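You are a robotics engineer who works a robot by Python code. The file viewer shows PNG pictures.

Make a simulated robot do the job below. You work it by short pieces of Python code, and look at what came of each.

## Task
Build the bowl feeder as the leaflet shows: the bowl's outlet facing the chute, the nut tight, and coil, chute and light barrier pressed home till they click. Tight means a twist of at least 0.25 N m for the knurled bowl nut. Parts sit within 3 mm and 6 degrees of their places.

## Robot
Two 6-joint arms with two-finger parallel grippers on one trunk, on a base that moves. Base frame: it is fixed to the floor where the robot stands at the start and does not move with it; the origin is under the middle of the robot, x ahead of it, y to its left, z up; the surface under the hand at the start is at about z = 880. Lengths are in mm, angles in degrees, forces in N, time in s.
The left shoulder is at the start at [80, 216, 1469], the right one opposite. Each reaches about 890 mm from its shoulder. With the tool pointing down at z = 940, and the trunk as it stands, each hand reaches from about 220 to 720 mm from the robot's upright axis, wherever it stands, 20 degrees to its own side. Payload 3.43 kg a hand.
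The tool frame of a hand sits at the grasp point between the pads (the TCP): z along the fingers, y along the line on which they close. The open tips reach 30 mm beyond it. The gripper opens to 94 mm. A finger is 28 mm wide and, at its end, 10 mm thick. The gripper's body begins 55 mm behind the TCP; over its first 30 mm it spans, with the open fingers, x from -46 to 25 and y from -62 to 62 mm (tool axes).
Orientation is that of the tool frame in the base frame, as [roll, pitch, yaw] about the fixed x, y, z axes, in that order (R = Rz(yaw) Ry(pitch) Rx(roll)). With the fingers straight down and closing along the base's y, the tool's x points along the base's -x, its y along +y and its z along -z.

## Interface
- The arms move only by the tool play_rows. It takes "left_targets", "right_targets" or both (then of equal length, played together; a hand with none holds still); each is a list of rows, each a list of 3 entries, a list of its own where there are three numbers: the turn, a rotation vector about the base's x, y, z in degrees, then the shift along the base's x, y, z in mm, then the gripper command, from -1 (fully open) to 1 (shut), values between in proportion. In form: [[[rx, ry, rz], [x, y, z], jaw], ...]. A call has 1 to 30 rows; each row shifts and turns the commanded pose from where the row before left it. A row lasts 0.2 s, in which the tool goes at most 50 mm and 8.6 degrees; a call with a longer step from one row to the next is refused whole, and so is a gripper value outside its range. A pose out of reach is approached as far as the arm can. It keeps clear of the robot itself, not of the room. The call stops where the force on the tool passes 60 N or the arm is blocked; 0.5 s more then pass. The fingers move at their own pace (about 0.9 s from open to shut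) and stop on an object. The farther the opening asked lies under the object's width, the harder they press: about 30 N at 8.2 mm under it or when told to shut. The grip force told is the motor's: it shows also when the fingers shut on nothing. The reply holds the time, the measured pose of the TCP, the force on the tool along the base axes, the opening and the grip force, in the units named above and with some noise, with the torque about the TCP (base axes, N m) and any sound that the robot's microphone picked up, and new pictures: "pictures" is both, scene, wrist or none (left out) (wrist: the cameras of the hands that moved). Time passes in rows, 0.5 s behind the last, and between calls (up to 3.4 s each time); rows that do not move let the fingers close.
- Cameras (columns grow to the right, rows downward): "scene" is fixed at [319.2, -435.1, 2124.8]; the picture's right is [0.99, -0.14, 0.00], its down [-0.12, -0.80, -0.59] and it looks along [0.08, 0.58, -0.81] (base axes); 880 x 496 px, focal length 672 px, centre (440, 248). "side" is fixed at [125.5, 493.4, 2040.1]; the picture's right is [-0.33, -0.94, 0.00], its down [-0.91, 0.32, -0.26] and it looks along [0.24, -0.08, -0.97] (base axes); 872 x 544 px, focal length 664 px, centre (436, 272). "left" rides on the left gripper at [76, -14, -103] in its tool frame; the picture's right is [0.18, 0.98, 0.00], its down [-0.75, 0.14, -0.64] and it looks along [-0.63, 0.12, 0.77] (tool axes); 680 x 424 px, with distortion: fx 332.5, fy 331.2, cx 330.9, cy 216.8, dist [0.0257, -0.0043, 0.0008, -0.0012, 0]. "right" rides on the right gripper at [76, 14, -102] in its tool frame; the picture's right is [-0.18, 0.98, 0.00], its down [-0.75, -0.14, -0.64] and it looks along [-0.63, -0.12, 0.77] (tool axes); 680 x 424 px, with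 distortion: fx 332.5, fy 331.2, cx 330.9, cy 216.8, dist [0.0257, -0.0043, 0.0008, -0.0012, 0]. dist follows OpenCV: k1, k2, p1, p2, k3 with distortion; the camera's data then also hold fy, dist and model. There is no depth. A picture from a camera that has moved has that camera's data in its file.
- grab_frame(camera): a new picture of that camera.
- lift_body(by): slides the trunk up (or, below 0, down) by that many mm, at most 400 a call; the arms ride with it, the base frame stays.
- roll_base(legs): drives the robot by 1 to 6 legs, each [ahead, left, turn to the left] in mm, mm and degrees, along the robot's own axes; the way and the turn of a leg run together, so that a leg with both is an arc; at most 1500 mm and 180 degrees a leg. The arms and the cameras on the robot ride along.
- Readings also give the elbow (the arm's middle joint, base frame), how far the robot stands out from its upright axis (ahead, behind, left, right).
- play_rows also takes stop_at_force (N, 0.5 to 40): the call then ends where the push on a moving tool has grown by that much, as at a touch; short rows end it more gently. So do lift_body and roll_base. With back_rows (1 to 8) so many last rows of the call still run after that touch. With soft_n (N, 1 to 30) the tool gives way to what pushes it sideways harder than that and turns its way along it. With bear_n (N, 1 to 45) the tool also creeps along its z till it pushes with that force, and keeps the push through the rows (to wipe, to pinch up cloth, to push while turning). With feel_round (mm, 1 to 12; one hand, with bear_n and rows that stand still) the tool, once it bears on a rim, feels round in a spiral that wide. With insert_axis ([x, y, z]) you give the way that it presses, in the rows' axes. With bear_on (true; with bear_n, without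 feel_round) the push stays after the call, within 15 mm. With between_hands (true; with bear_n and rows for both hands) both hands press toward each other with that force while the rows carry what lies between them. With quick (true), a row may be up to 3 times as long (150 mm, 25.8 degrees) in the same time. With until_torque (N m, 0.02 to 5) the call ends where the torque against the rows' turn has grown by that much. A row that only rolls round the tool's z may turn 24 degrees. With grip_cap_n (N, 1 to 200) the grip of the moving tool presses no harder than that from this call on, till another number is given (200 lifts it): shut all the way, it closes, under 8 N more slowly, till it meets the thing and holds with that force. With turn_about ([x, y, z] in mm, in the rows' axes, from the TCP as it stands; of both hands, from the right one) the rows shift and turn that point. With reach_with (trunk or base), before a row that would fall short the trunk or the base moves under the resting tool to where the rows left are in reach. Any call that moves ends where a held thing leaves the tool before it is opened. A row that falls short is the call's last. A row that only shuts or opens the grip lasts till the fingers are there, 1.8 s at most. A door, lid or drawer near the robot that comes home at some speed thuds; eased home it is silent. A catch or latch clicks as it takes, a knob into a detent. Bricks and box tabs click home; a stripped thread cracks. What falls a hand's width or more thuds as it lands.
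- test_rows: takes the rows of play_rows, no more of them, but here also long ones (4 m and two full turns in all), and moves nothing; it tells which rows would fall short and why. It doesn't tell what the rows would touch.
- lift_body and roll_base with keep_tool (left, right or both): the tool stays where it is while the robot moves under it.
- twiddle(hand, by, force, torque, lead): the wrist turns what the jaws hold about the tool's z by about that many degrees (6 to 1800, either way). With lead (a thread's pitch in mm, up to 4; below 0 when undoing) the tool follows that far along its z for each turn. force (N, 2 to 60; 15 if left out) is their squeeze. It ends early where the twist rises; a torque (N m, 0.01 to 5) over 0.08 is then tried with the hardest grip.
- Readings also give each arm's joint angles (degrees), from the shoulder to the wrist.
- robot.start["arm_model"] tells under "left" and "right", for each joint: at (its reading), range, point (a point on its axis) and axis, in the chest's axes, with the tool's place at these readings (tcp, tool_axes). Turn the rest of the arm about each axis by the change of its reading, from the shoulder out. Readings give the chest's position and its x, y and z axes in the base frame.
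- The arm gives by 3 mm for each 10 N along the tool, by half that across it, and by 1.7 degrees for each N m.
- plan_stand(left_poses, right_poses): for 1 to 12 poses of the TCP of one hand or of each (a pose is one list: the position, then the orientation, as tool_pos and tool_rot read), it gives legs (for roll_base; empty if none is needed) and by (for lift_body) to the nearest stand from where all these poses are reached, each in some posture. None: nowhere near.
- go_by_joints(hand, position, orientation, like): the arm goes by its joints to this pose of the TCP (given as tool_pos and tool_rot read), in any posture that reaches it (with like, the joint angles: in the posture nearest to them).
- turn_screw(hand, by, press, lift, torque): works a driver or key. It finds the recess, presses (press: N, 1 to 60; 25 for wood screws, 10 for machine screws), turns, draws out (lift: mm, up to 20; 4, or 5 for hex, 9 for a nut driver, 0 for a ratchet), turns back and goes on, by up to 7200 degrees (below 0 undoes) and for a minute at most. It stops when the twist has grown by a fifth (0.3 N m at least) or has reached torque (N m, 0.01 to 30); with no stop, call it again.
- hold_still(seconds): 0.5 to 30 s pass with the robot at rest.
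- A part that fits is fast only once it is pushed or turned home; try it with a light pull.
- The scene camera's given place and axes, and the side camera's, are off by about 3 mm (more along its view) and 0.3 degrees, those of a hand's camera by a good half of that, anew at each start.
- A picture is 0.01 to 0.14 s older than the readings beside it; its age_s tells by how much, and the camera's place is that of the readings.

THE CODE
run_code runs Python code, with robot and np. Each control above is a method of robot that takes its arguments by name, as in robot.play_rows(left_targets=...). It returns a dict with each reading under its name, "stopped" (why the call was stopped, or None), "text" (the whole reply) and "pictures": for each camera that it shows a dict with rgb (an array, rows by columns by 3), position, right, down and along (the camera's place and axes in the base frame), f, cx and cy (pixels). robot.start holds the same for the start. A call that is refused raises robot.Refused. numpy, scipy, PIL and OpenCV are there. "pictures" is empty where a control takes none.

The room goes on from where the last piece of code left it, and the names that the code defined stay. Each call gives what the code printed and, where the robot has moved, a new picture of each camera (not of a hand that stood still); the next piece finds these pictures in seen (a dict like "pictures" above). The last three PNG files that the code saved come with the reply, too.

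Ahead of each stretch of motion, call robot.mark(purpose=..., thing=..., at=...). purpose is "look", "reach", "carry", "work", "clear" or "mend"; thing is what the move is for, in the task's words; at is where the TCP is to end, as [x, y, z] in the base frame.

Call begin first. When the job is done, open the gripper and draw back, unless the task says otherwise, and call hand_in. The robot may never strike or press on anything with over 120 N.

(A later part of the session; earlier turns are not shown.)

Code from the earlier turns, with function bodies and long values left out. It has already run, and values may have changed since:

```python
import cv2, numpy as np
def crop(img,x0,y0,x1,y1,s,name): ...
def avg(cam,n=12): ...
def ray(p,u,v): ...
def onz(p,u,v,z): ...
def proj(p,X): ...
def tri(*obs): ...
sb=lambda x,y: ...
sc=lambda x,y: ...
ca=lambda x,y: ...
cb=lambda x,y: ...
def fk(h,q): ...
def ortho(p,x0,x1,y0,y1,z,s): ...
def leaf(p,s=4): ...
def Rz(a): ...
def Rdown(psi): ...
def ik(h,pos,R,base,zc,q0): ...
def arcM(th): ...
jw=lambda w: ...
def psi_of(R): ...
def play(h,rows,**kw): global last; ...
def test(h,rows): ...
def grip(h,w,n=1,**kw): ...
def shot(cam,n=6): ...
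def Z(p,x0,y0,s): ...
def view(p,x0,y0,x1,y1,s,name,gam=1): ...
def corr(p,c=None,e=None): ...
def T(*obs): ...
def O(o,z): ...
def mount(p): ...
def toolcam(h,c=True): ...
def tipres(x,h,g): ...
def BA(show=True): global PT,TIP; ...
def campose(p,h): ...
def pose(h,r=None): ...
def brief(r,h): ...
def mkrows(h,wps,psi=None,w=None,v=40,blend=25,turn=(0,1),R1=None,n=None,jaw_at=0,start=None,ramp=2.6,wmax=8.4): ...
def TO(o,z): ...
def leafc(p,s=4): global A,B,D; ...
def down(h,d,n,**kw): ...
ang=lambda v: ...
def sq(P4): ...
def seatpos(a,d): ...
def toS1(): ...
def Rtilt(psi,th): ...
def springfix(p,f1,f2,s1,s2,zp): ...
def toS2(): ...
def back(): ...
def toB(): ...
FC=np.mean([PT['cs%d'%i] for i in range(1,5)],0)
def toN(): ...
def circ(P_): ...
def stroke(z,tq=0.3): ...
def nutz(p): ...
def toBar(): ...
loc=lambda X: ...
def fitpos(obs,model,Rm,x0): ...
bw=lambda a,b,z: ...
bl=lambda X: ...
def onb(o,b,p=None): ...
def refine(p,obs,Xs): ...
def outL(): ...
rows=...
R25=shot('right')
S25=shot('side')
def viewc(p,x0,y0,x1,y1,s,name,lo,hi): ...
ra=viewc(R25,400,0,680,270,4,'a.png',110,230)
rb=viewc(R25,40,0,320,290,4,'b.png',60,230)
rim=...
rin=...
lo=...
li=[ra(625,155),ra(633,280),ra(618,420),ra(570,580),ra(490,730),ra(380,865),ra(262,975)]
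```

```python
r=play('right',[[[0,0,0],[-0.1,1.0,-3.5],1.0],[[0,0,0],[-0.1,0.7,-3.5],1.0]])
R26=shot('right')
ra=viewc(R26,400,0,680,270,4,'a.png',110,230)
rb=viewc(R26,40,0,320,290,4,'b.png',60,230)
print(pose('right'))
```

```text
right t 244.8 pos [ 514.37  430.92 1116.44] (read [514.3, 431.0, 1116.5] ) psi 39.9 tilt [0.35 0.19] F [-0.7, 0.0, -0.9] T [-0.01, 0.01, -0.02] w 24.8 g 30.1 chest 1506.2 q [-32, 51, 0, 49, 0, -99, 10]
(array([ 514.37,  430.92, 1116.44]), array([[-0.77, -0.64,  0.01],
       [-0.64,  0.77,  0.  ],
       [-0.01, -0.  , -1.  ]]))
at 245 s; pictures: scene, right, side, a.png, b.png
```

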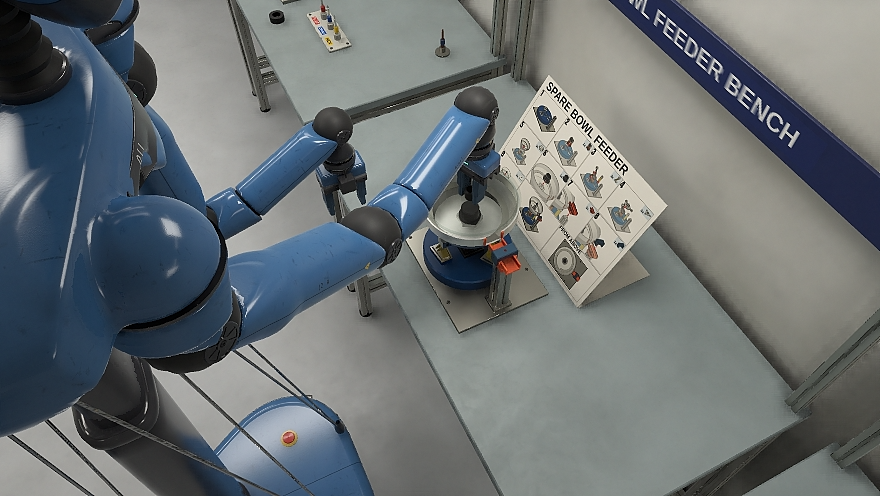

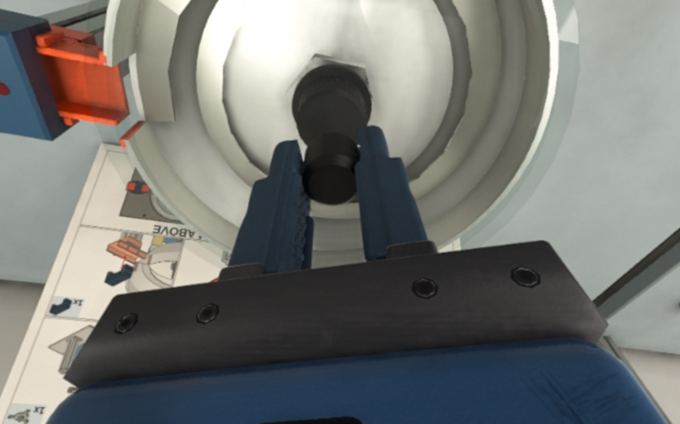

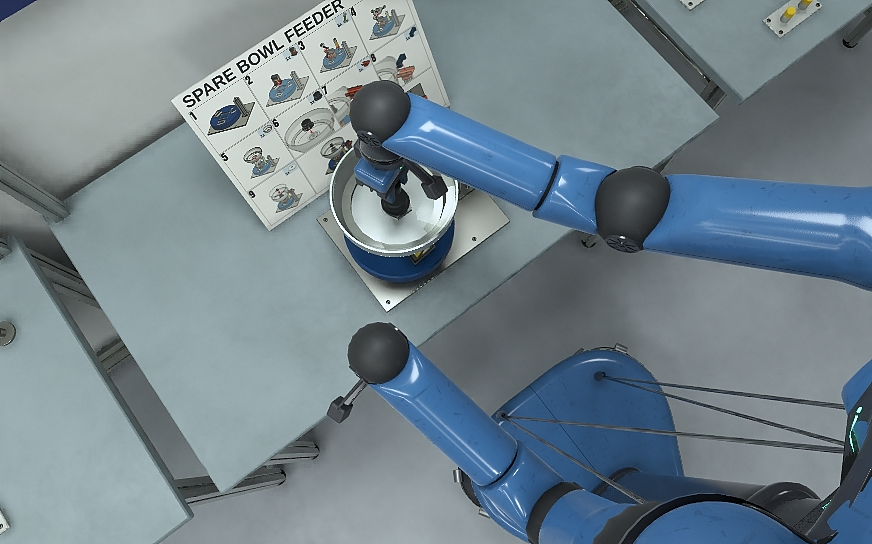

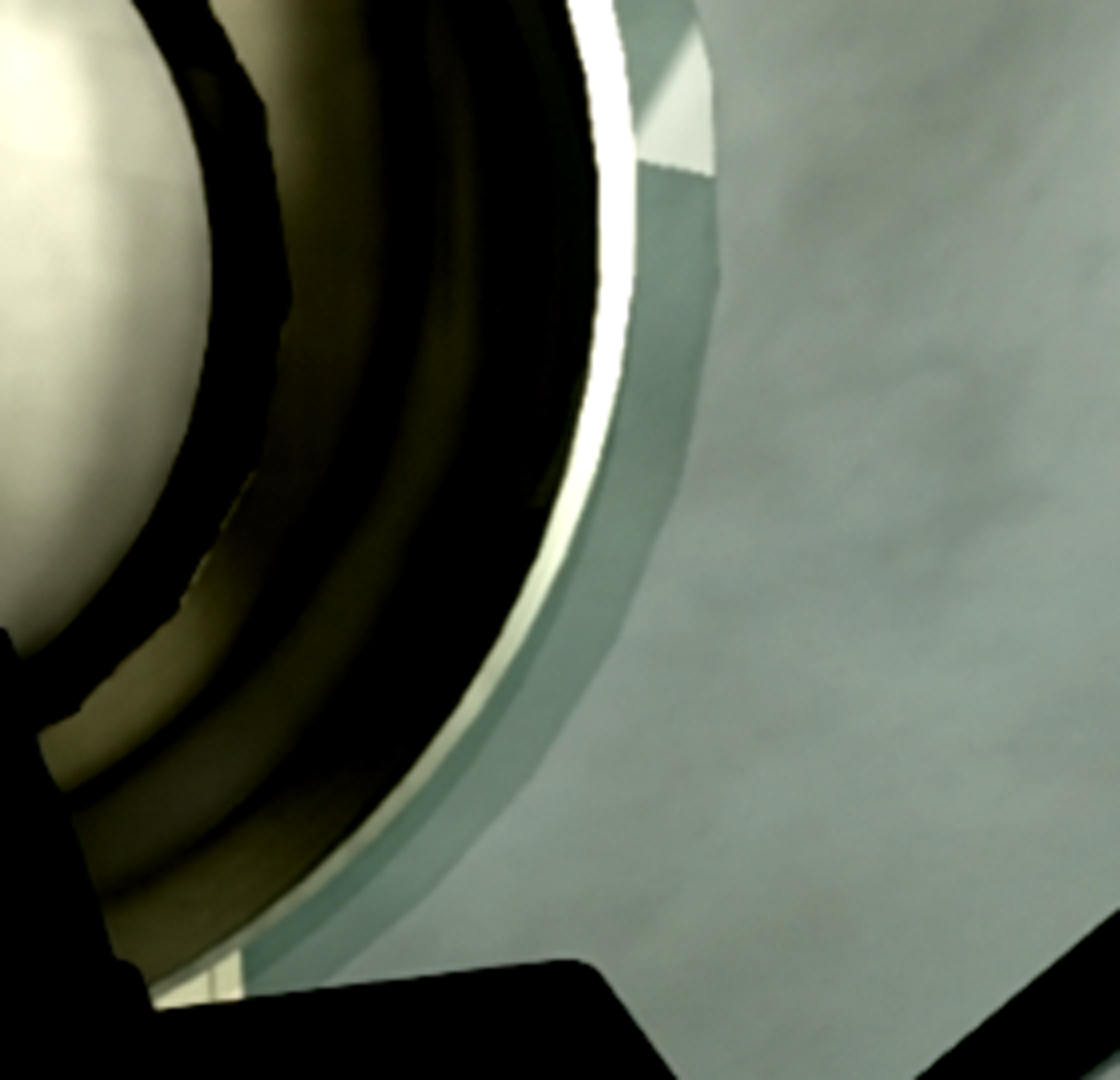

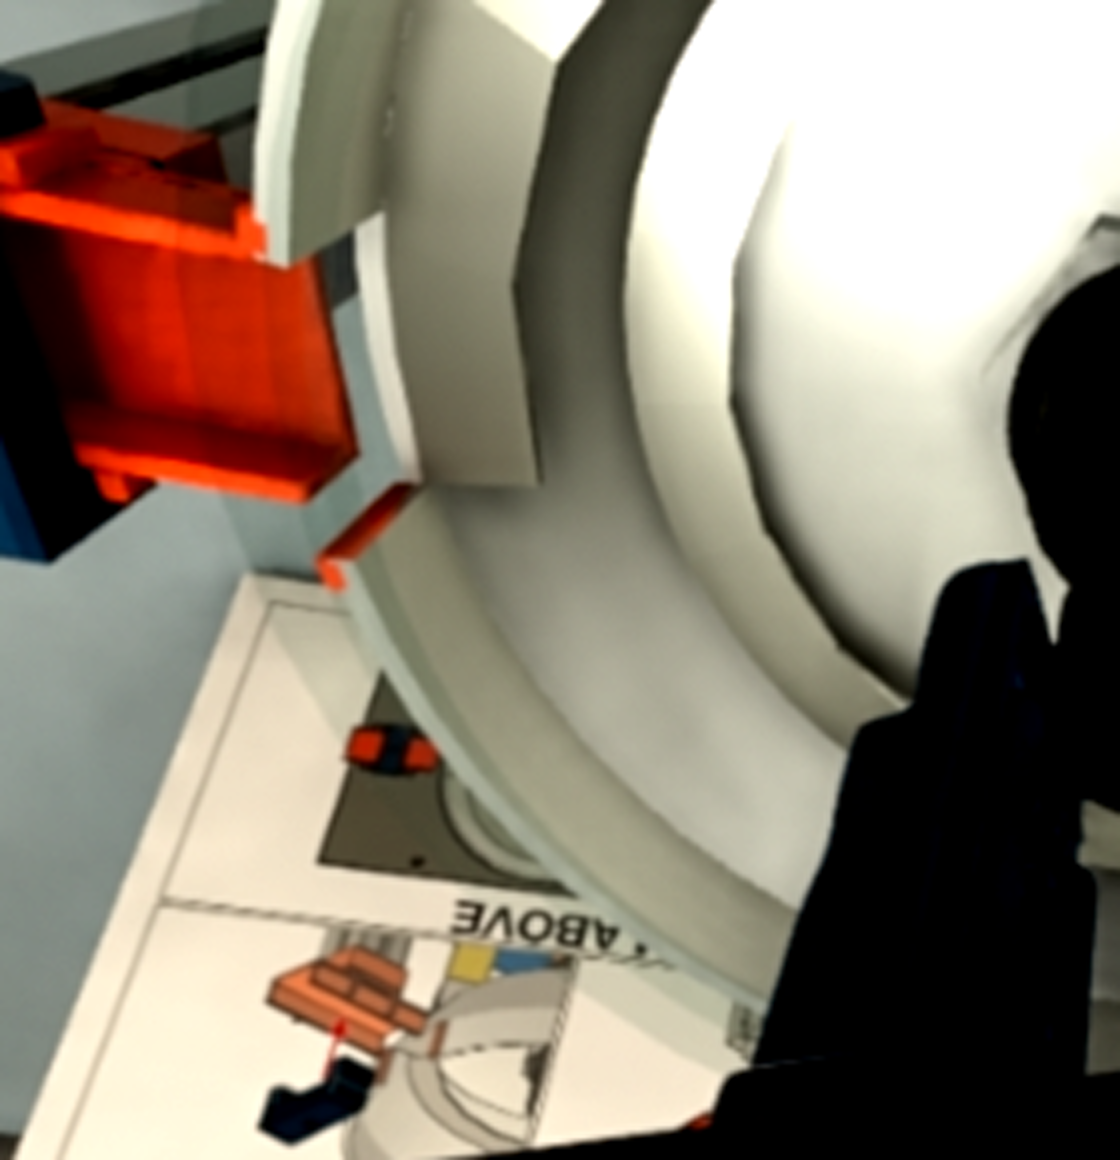

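```python
rim=[ra(613,5),ra(636,160),ra(632,320),ra(600,470),ra(540,620),ra(440,770),ra(320,893),ra(170,1003),rb(275,5),rb(253,170),rb(355,625),rb(440,770),rb(560,895),rb(720,1015)]
print(circ([O(o,1072.5) for o in rim]))
lo=[ra(688,5),ra(712,70),ra(716,180),ra(719,280),ra(682,480),ra(618,640),ra(530,780),ra(432,895),ra(335,985),rb(172,20),rb(165,110),rb(215,490),rb(248,565),rb(285,660),rb(345,755),rb(595,1010),rb(740,1085)]
print(circ([O(o,1085) for o in lo]))
r=down('right',1.5,9,stop_at_force=4)
r=robot.hold_still(seconds=0.5);brief(r,'right')
R27=shot('right')
ra=viewc(R27,400,0,680,270,4,'a.png',110,230)
rb=viewc(R27,40,0,320,290,4,'b.png',60,230)
print(pose('right'))
```

```text
(array([516.23, 430.81]), np.float64(101.14784944318555))
(array([515.59, 431.  ]), np.float64(101.97869914628839))
right t 247.0 pos [ 514.68  432.23 1107.77] (read [515.2, 431.8, 1107.7] ) psi 39.9 tilt [-0.1  -0.01] F [-0.8, 0.0, -1.6] T [0.02, 0.01, 0.0] w 24.8 g 30.2 chest 1505.7 q [-32, 51, 0, 46, 0, -98, 10]
   STOP: stopped in row 9 (right hand): the force on the tool changed by as much as was asked; the commanded pose now lies on the row's line, as far along as the tool got {'stopped in row 9 (right hand)': "the force on the tool changed by as much as was asked; the commanded pose now lies on the row's line, as far along as the tool got"}
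right t 247.5 pos [ 514.76  432.3  1107.85] (read [515.3, 432.0, 1107.8] ) psi 39.9 tilt [-0.11 -0.03] F [0.25, -0.52, -1.34] T [0.01, -0.01, -0.01] w 24.8 g 30.3 chest 1505.7 q [-32, 51, 0, 46, 0, -98, 10]
(array([ 514.76,  432.3 , 1107.85]), array([[-0.77, -0.64, -0.  ],
       [-0.64,  0.77, -0.  ],
       [ 0.  ,  0.  , -1.  ]]))
at 248 s; pictures: scene, right, side, a.png, b.png
```

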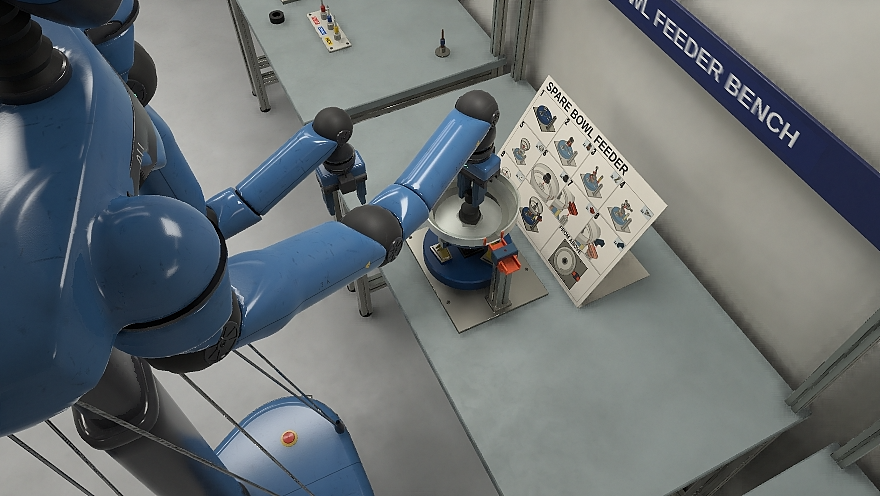

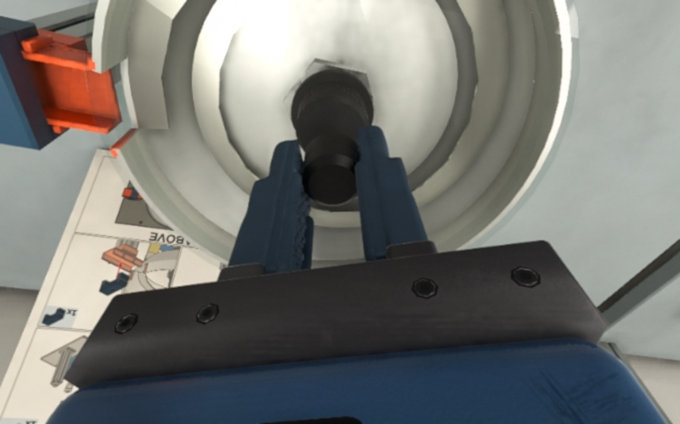

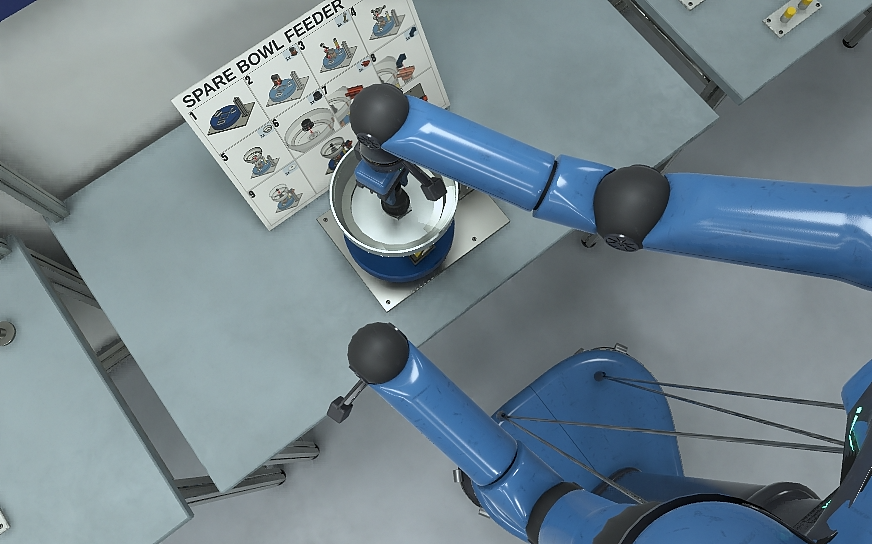

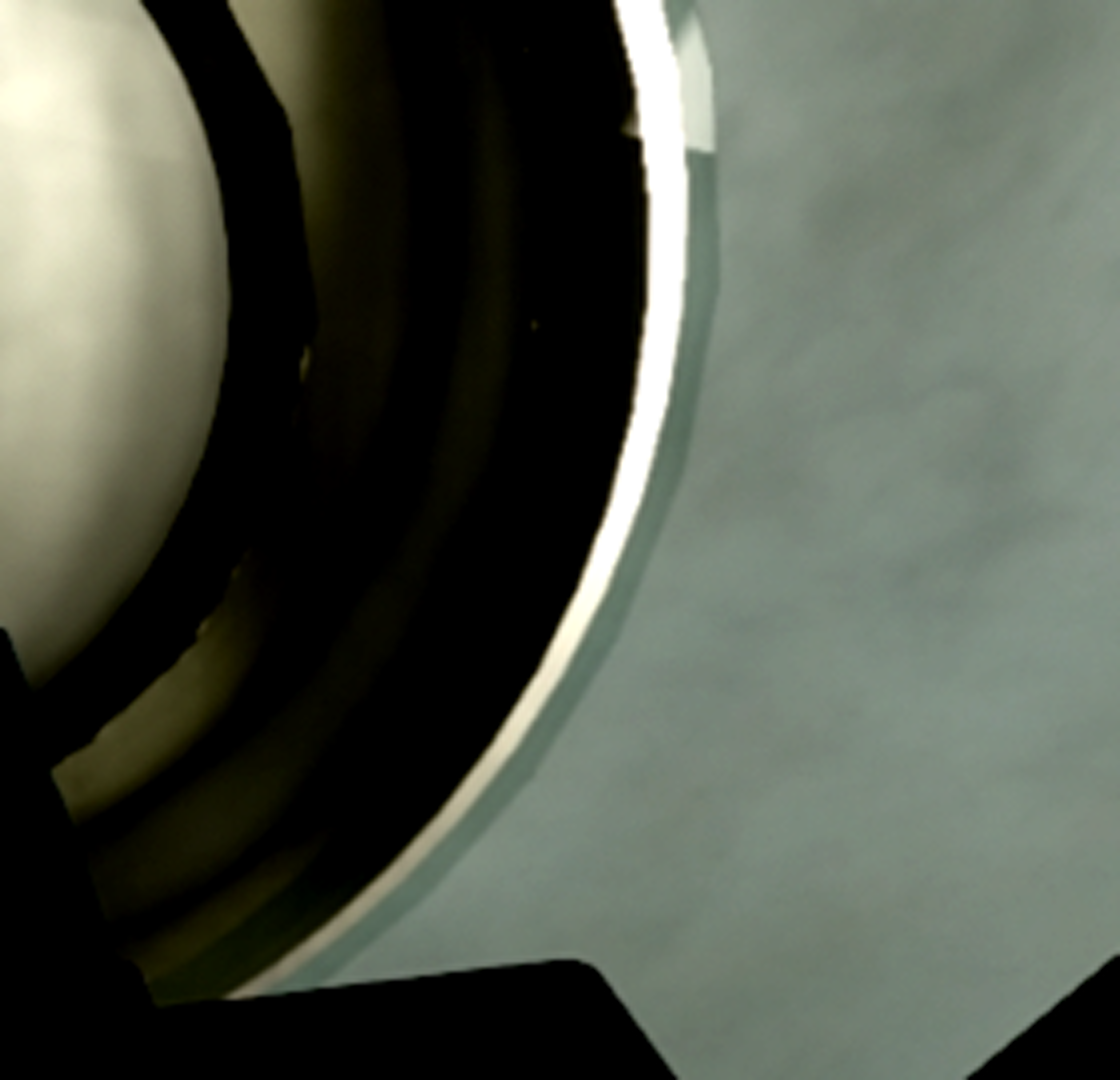

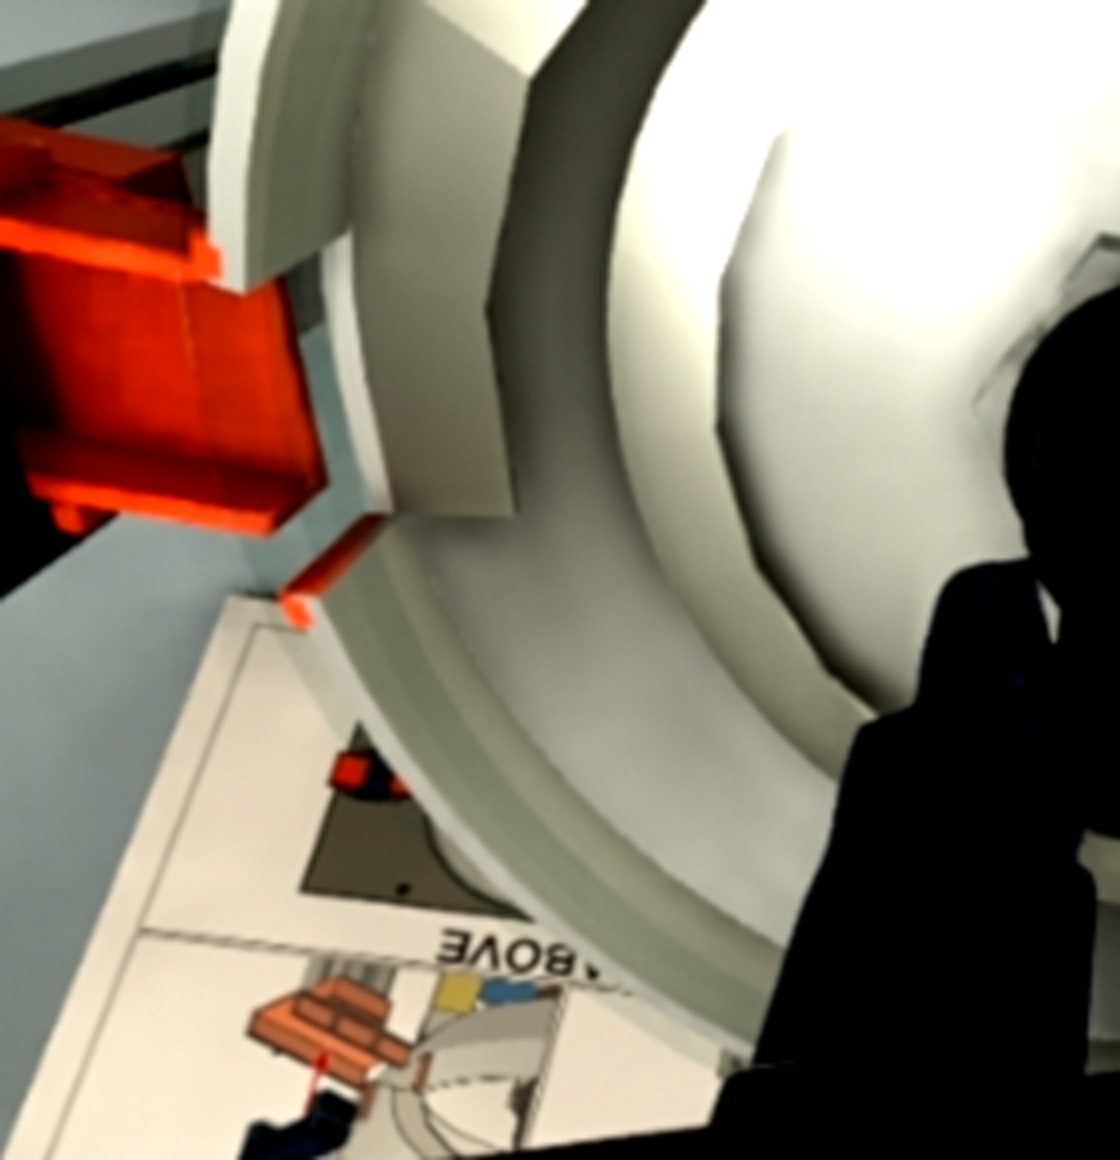

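```python
p,R=pose('right')
end=bw(5,-330,1105)
rows=mkrows('right',[p+np.array([0,0,34]),bw(36,-130,1142),bw(40,-250,1140),end],w=50)
print(len(rows),end)
q=p.copy()
for r_ in rows:
    q=q+np.array(r_[1]);print(np.round(r_[0],1),np.round(bl(q),1),round(r_[2],2))
print(robot.test_rows(right_targets=rows)['text'])
```

```text
12 [ 620.65  119.71 1105.  ]
[0. 0. 0.] [   0.9    0.  1116.7] -0.06
[0. 0. 0.] [   2.7   -6.7 1138. ] -0.06
[0. 0. 0.] [  12.6  -43.3 1141.9] -0.06
[0. 0. 0.] [  22.6  -80.5 1141.9] -0.06
[0. 0. 0.] [  32.3 -117.8 1142. ] -0.06
[0. 0. 0.] [  36.9 -156.  1141.6] -0.06
[0. 0. 0.] [  38.2 -194.5 1140.9] -0.06
[0. 0. 0.] [  39.2 -233.  1140. ] -0.06
[0. 0. 0.] [  31.4 -269.5 1131.4] -0.06
[0. 0. 0.] [  17.1 -302.3 1117.1] -0.06
[0. 0. 0.] [   8.3 -322.4 1108.3] -0.06
[0. 0. 0.] [   5. -330. 1105.] -0.06
every row is in reach
at 248 s; pictures: scene, side
```

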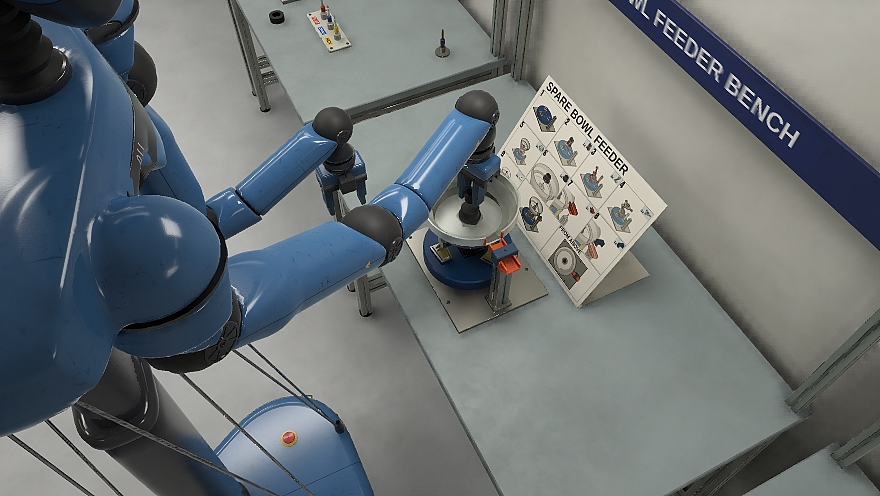

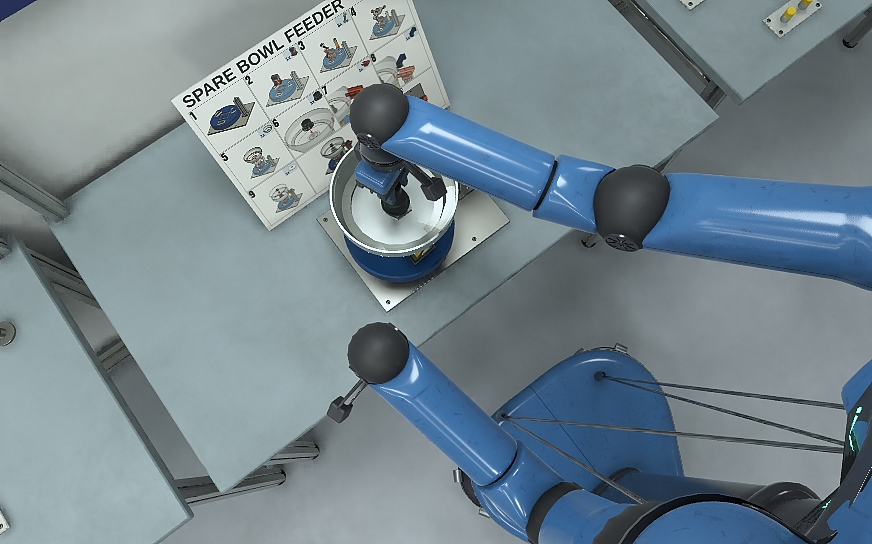

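```python
end=bw(5,-330,1105)
robot.mark(purpose='clear',thing='lid',at=[float(x) for x in end])
grip('right',50)
p,R=pose('right')
rows=mkrows('right',[p+np.array([0,0,36]),bw(38,-130,1143),bw(40,-250,1140),end],w=50,v=32,blend=12,ramp=3.6)
t=robot.test_rows(right_targets=rows)['text'];print(t)
q=p.copy()
for r_ in rows[:5]:
    q=q+np.array(r_[1]);print(np.round(bl(q),1))
if t.startswith('every'):
    r=play('right',rows);print(r['text'])
S28=shot('side');C28=shot('scene');R28=shot('right')
s28=view(S28,310,100,520,320,5,'a.png')
c28=view(C28,400,150,560,340,6,'b.png')
r28=view(R28,0,0,680,424,2,'c.png')
```

```text
right t 248.2 pos [ 514.81  432.44 1107.45] (read [515.3, 432.3, 1107.3] ) psi 39.9 tilt [ 0.43 -0.09] F [-0.15, -0.24, -0.16] T [0.02, -0.01, 0.01] w 50.1 g 0.2 chest 1505.7 q [-32, 51, 0, 47, 0, -98, 10]
every row is in reach
[   1.     0.1 1112.5]
[   1.     0.1 1125.8]
[   3.3   -8.1 1143.1]
[  11.5  -37.  1143.3]
[  19.7  -65.8 1143.2]
right t 251.8 pos [ 619.67  117.63 1105.99] (read [618.2, 118.2, 1106.8] ) psi 39.9 tilt [ 0.51 -0.01] F [-0.2, 0.3, 0.0] T [-0.03, -0.02, 0.0] w 50.1 g 0.1 chest 1505.7 q [0, 33, 0, 80, 0, -112, -22]
time: 251.8
left_tool_pos: [258.5, 524.9, 1017.6]
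left_tool_rot: [-180.0, -0.1, 107.9]
left_contact_force: [-0.3, 0.5, 0.2]
left_torque: [-0.03, 0.0, 0.0]
left_width: 60.2
left_grasp_force: 0.2
left_joint angles: [12.2, -4.2, 0.0, 115.4, -0.1, -111.1, -101.7]
left_elbow: [-14.5, 372.5, 1142.0]
right_tool_pos: [618.2, 118.2, 1106.8]
right_tool_rot: [-179.8, 0.3, -140.0]
right_contact_force: [-0.2, 0.3, 0.0]
right_torque: [-0.03, -0.02, 0.0]
right_width: 50.1
right_grasp_force: 0.1
right_joint angles: [-0.3, 32.9, 0.0, 80.0, -0.1, -112.5, -22.3]
right_elbow: [326.2, 27.6, 1222.5]
right joints allow a turn about the tool's z of: [190.0, -150.0]
trunk travel left (down, up): [-838.0, 2.0]
robot x, y, heading: [-33.8, 138.0, 17.4]
stands out: [665.0, 397.0, 387.0, 368.0]
chest position: [-31.5, 137.5, 1505.7]
chest axes: [[0.9542, 0.2993, -0.0001], [-0.2993, 0.9542, 0.0], [0.0001, 0.0001, 1.0]]
at 252 s; pictures: scene, right, side, a.png, b.png, c.png
```

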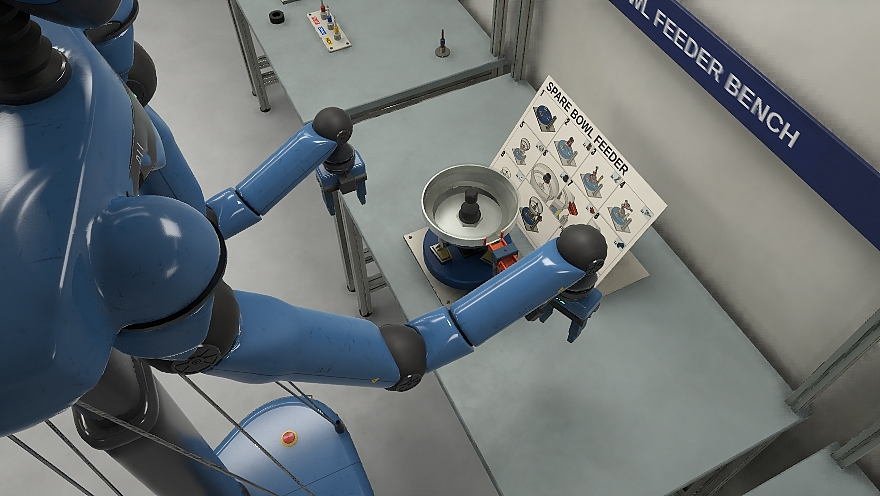

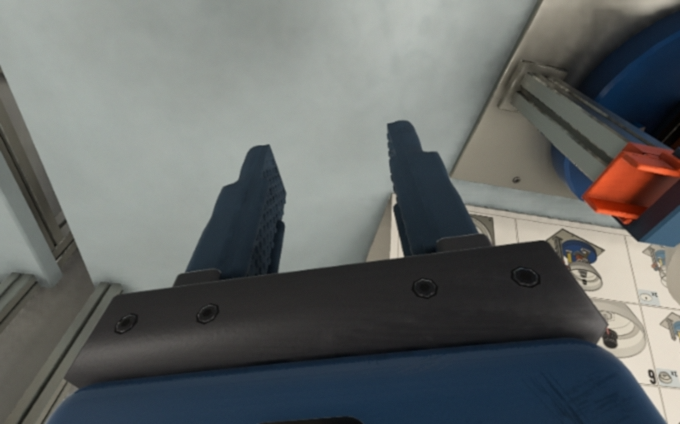

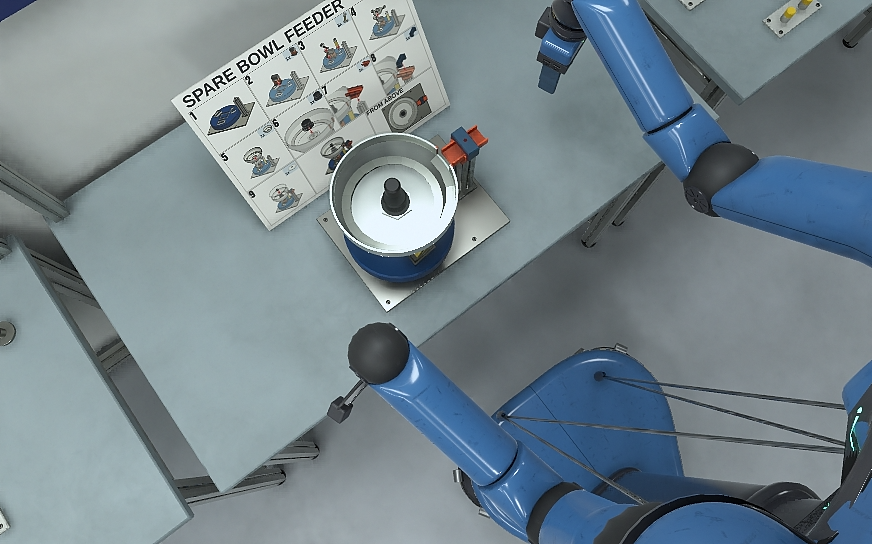

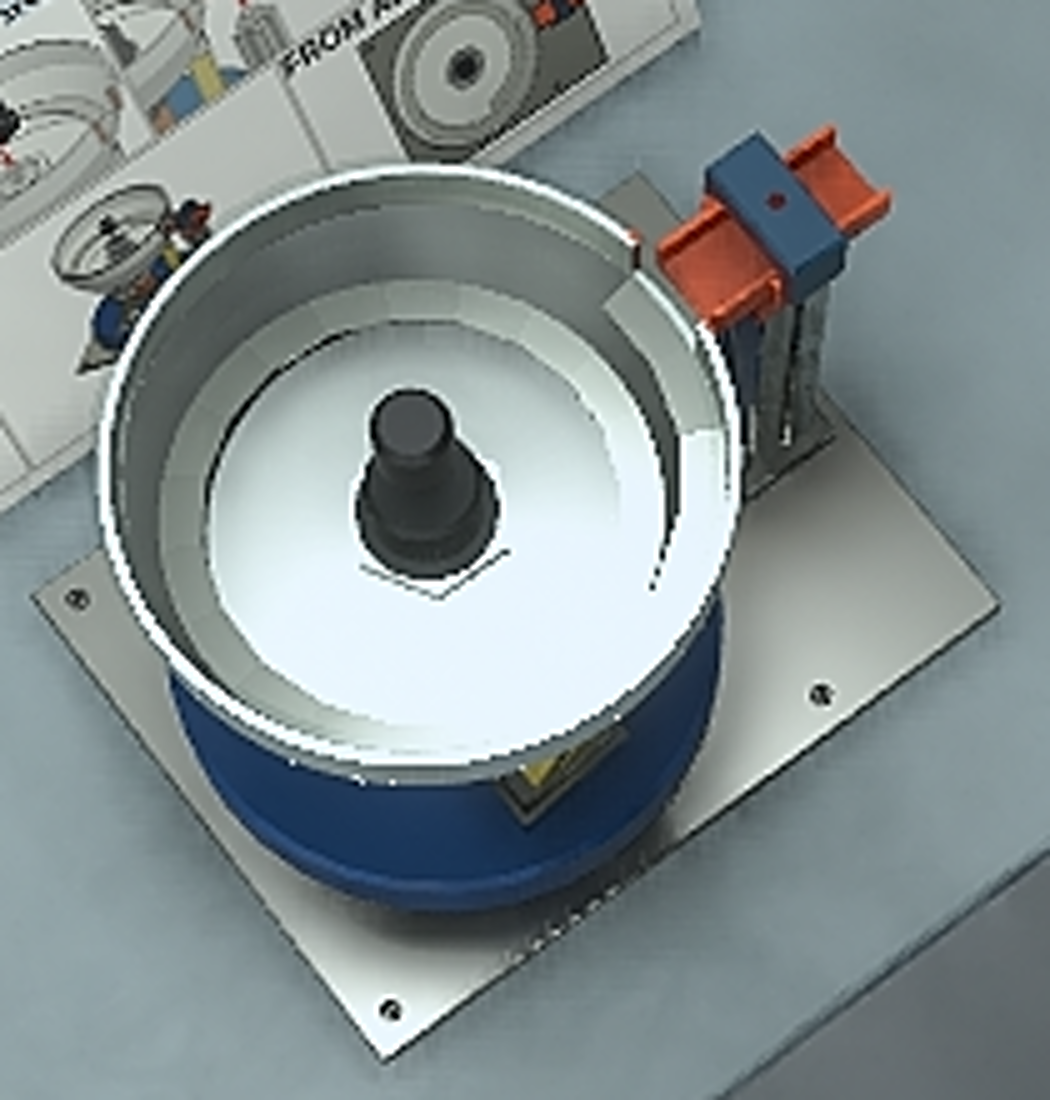

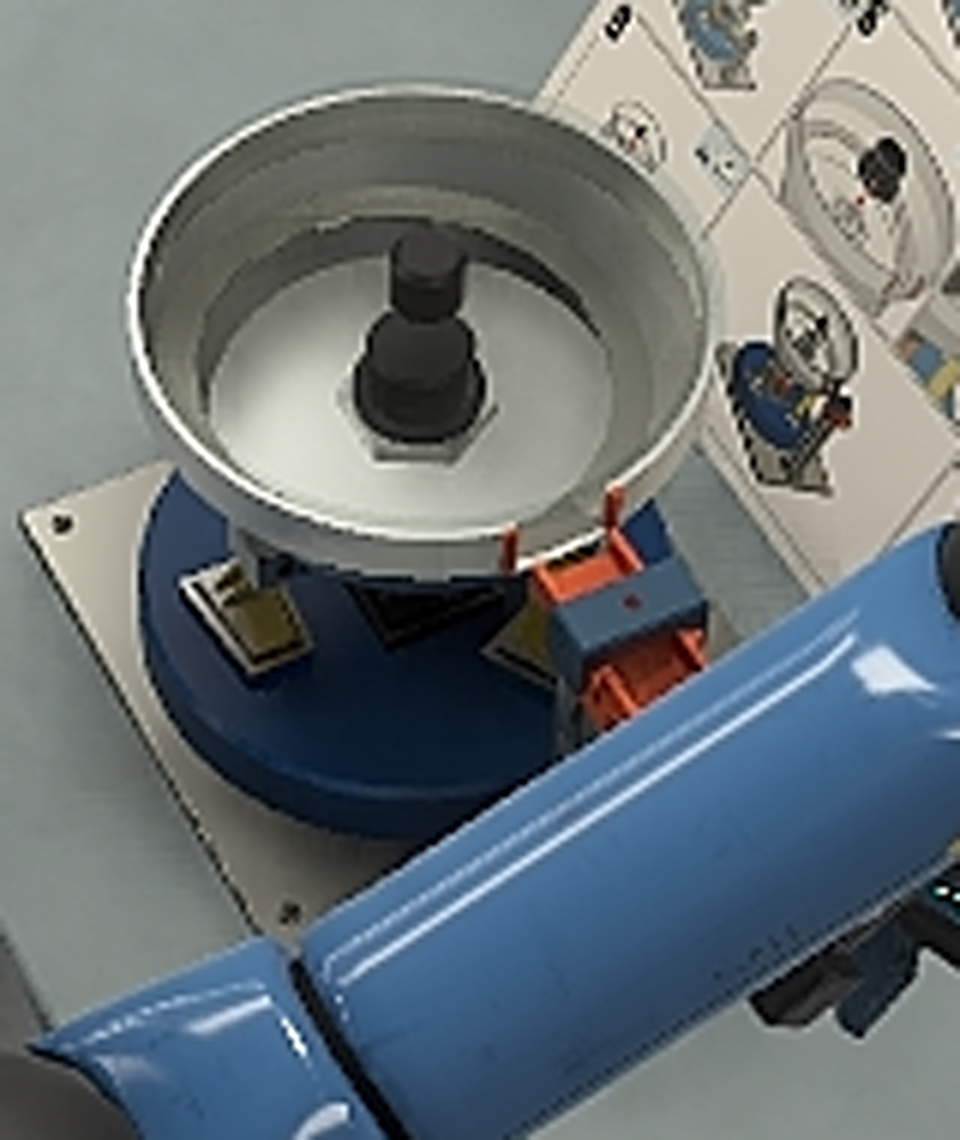

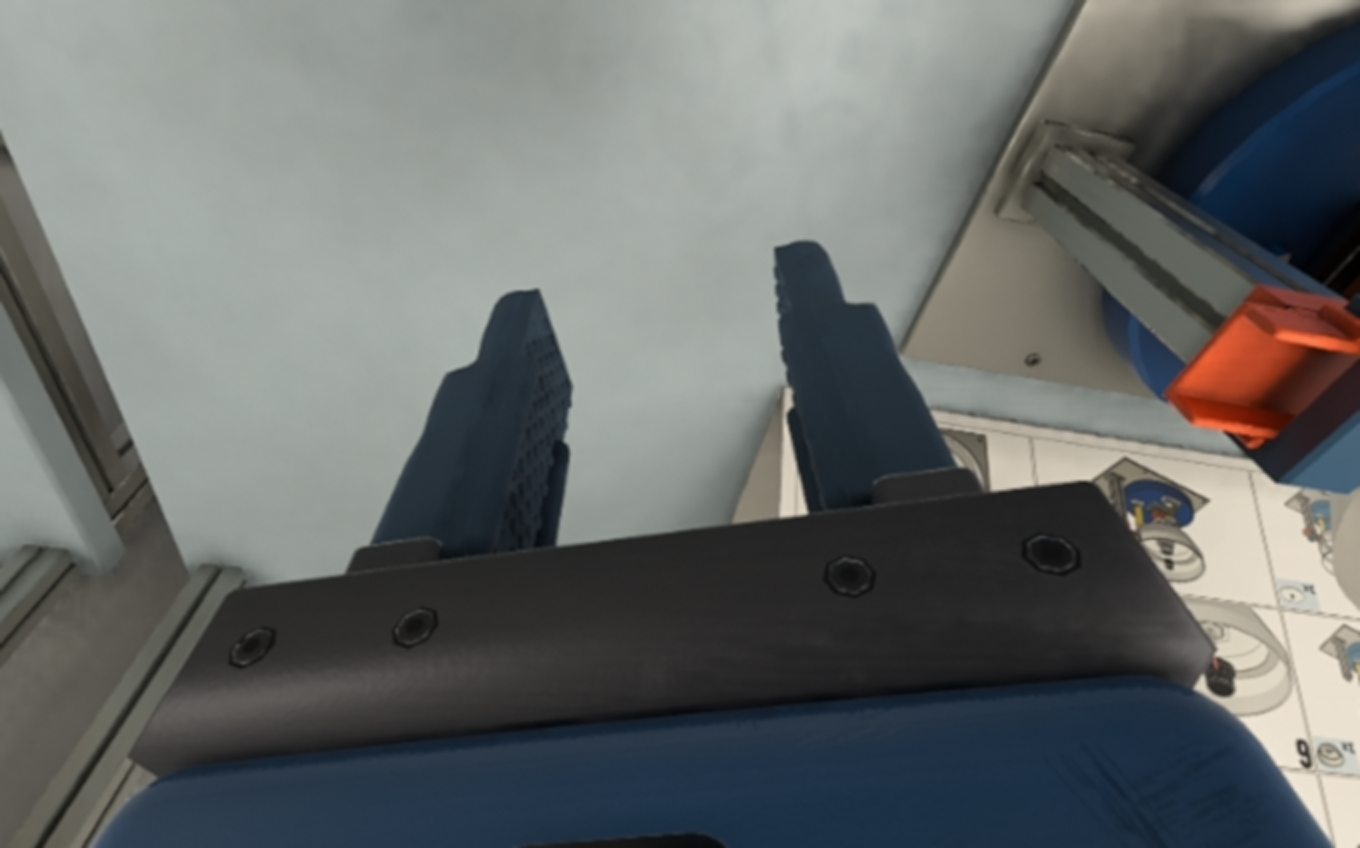

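```python
print('knob',T(s28(412,425),c28(428,255)))
print('knob side',O(s28(412,425),1097),'scene',O(c28(428,255),1097))
rim=[s28(100,465),s28(130,595),s28(230,715),s28(400,765),s28(560,742),s28(680,645),s28(738,480),s28(560,190),s28(420,163),s28(260,205),s28(140,320)]
print('rim side',circ([O(o,1072.5) for o in rim]))
rim=[c28(130,305),c28(175,180),c28(290,108),c28(420,86),c28(570,122),c28(680,225),c28(710,330),c28(660,455),c28(430,540),c28(280,505),c28(170,415)]
print('rim scene',circ([O(o,1072.5) for o in rim]))
rb27=Z(R27,40,0,4);ra27=Z(R27,400,0,4)
rim=[ra27(662,5),ra27(688,180),ra27(680,350),ra27(647,500),ra27(585,650),ra27(490,790),ra27(370,912),ra27(260,992),rb27(232,5),rb27(208,190),rb27(325,665),rb27(420,815),rb27(530,925),rb27(700,1045)]
c,rr=circ([O(o,1072.5) for o in rim]);print(c,rr)
a=O(rb27(232,288),1072.5);b=O(rb27(300,596),1072.5);m=(a+b)/2
print('outlet dir',np.degrees(np.arctan2(m[1]-c[1],m[0]-c[0])))
L28=shot('left');l28=view(L28,0,0,680,424,2,'a.png',0.7)
```

```text
knob (array([ 514.04,  431.33, 1098.13]), [0.2, 0.2])
knob side [ 514.71  431.29 1097.  ] scene [ 514.06  432.17 1097.  ]
rim side (array([513.29, 430.4 ]), np.float64(100.48579174521234))
rim scene (array([512.47, 432.13]), np.float64(99.33265979966045))
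[514.99 431.9 ] 100.98953596206965
outlet dir -72.31305386553653
at 252 s; pictures: a.png
```

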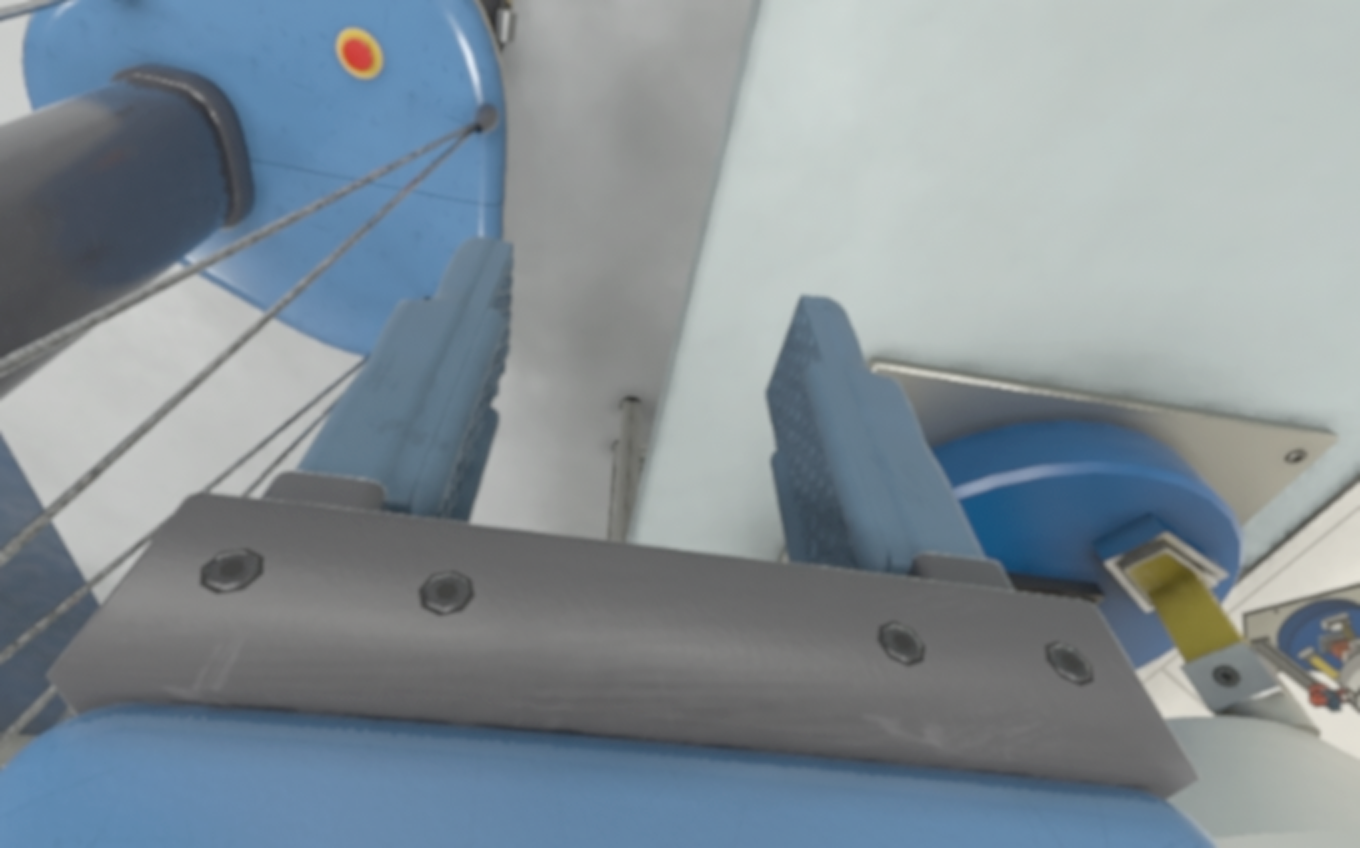

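Request:
hand_in()

```text
Handed in.
```

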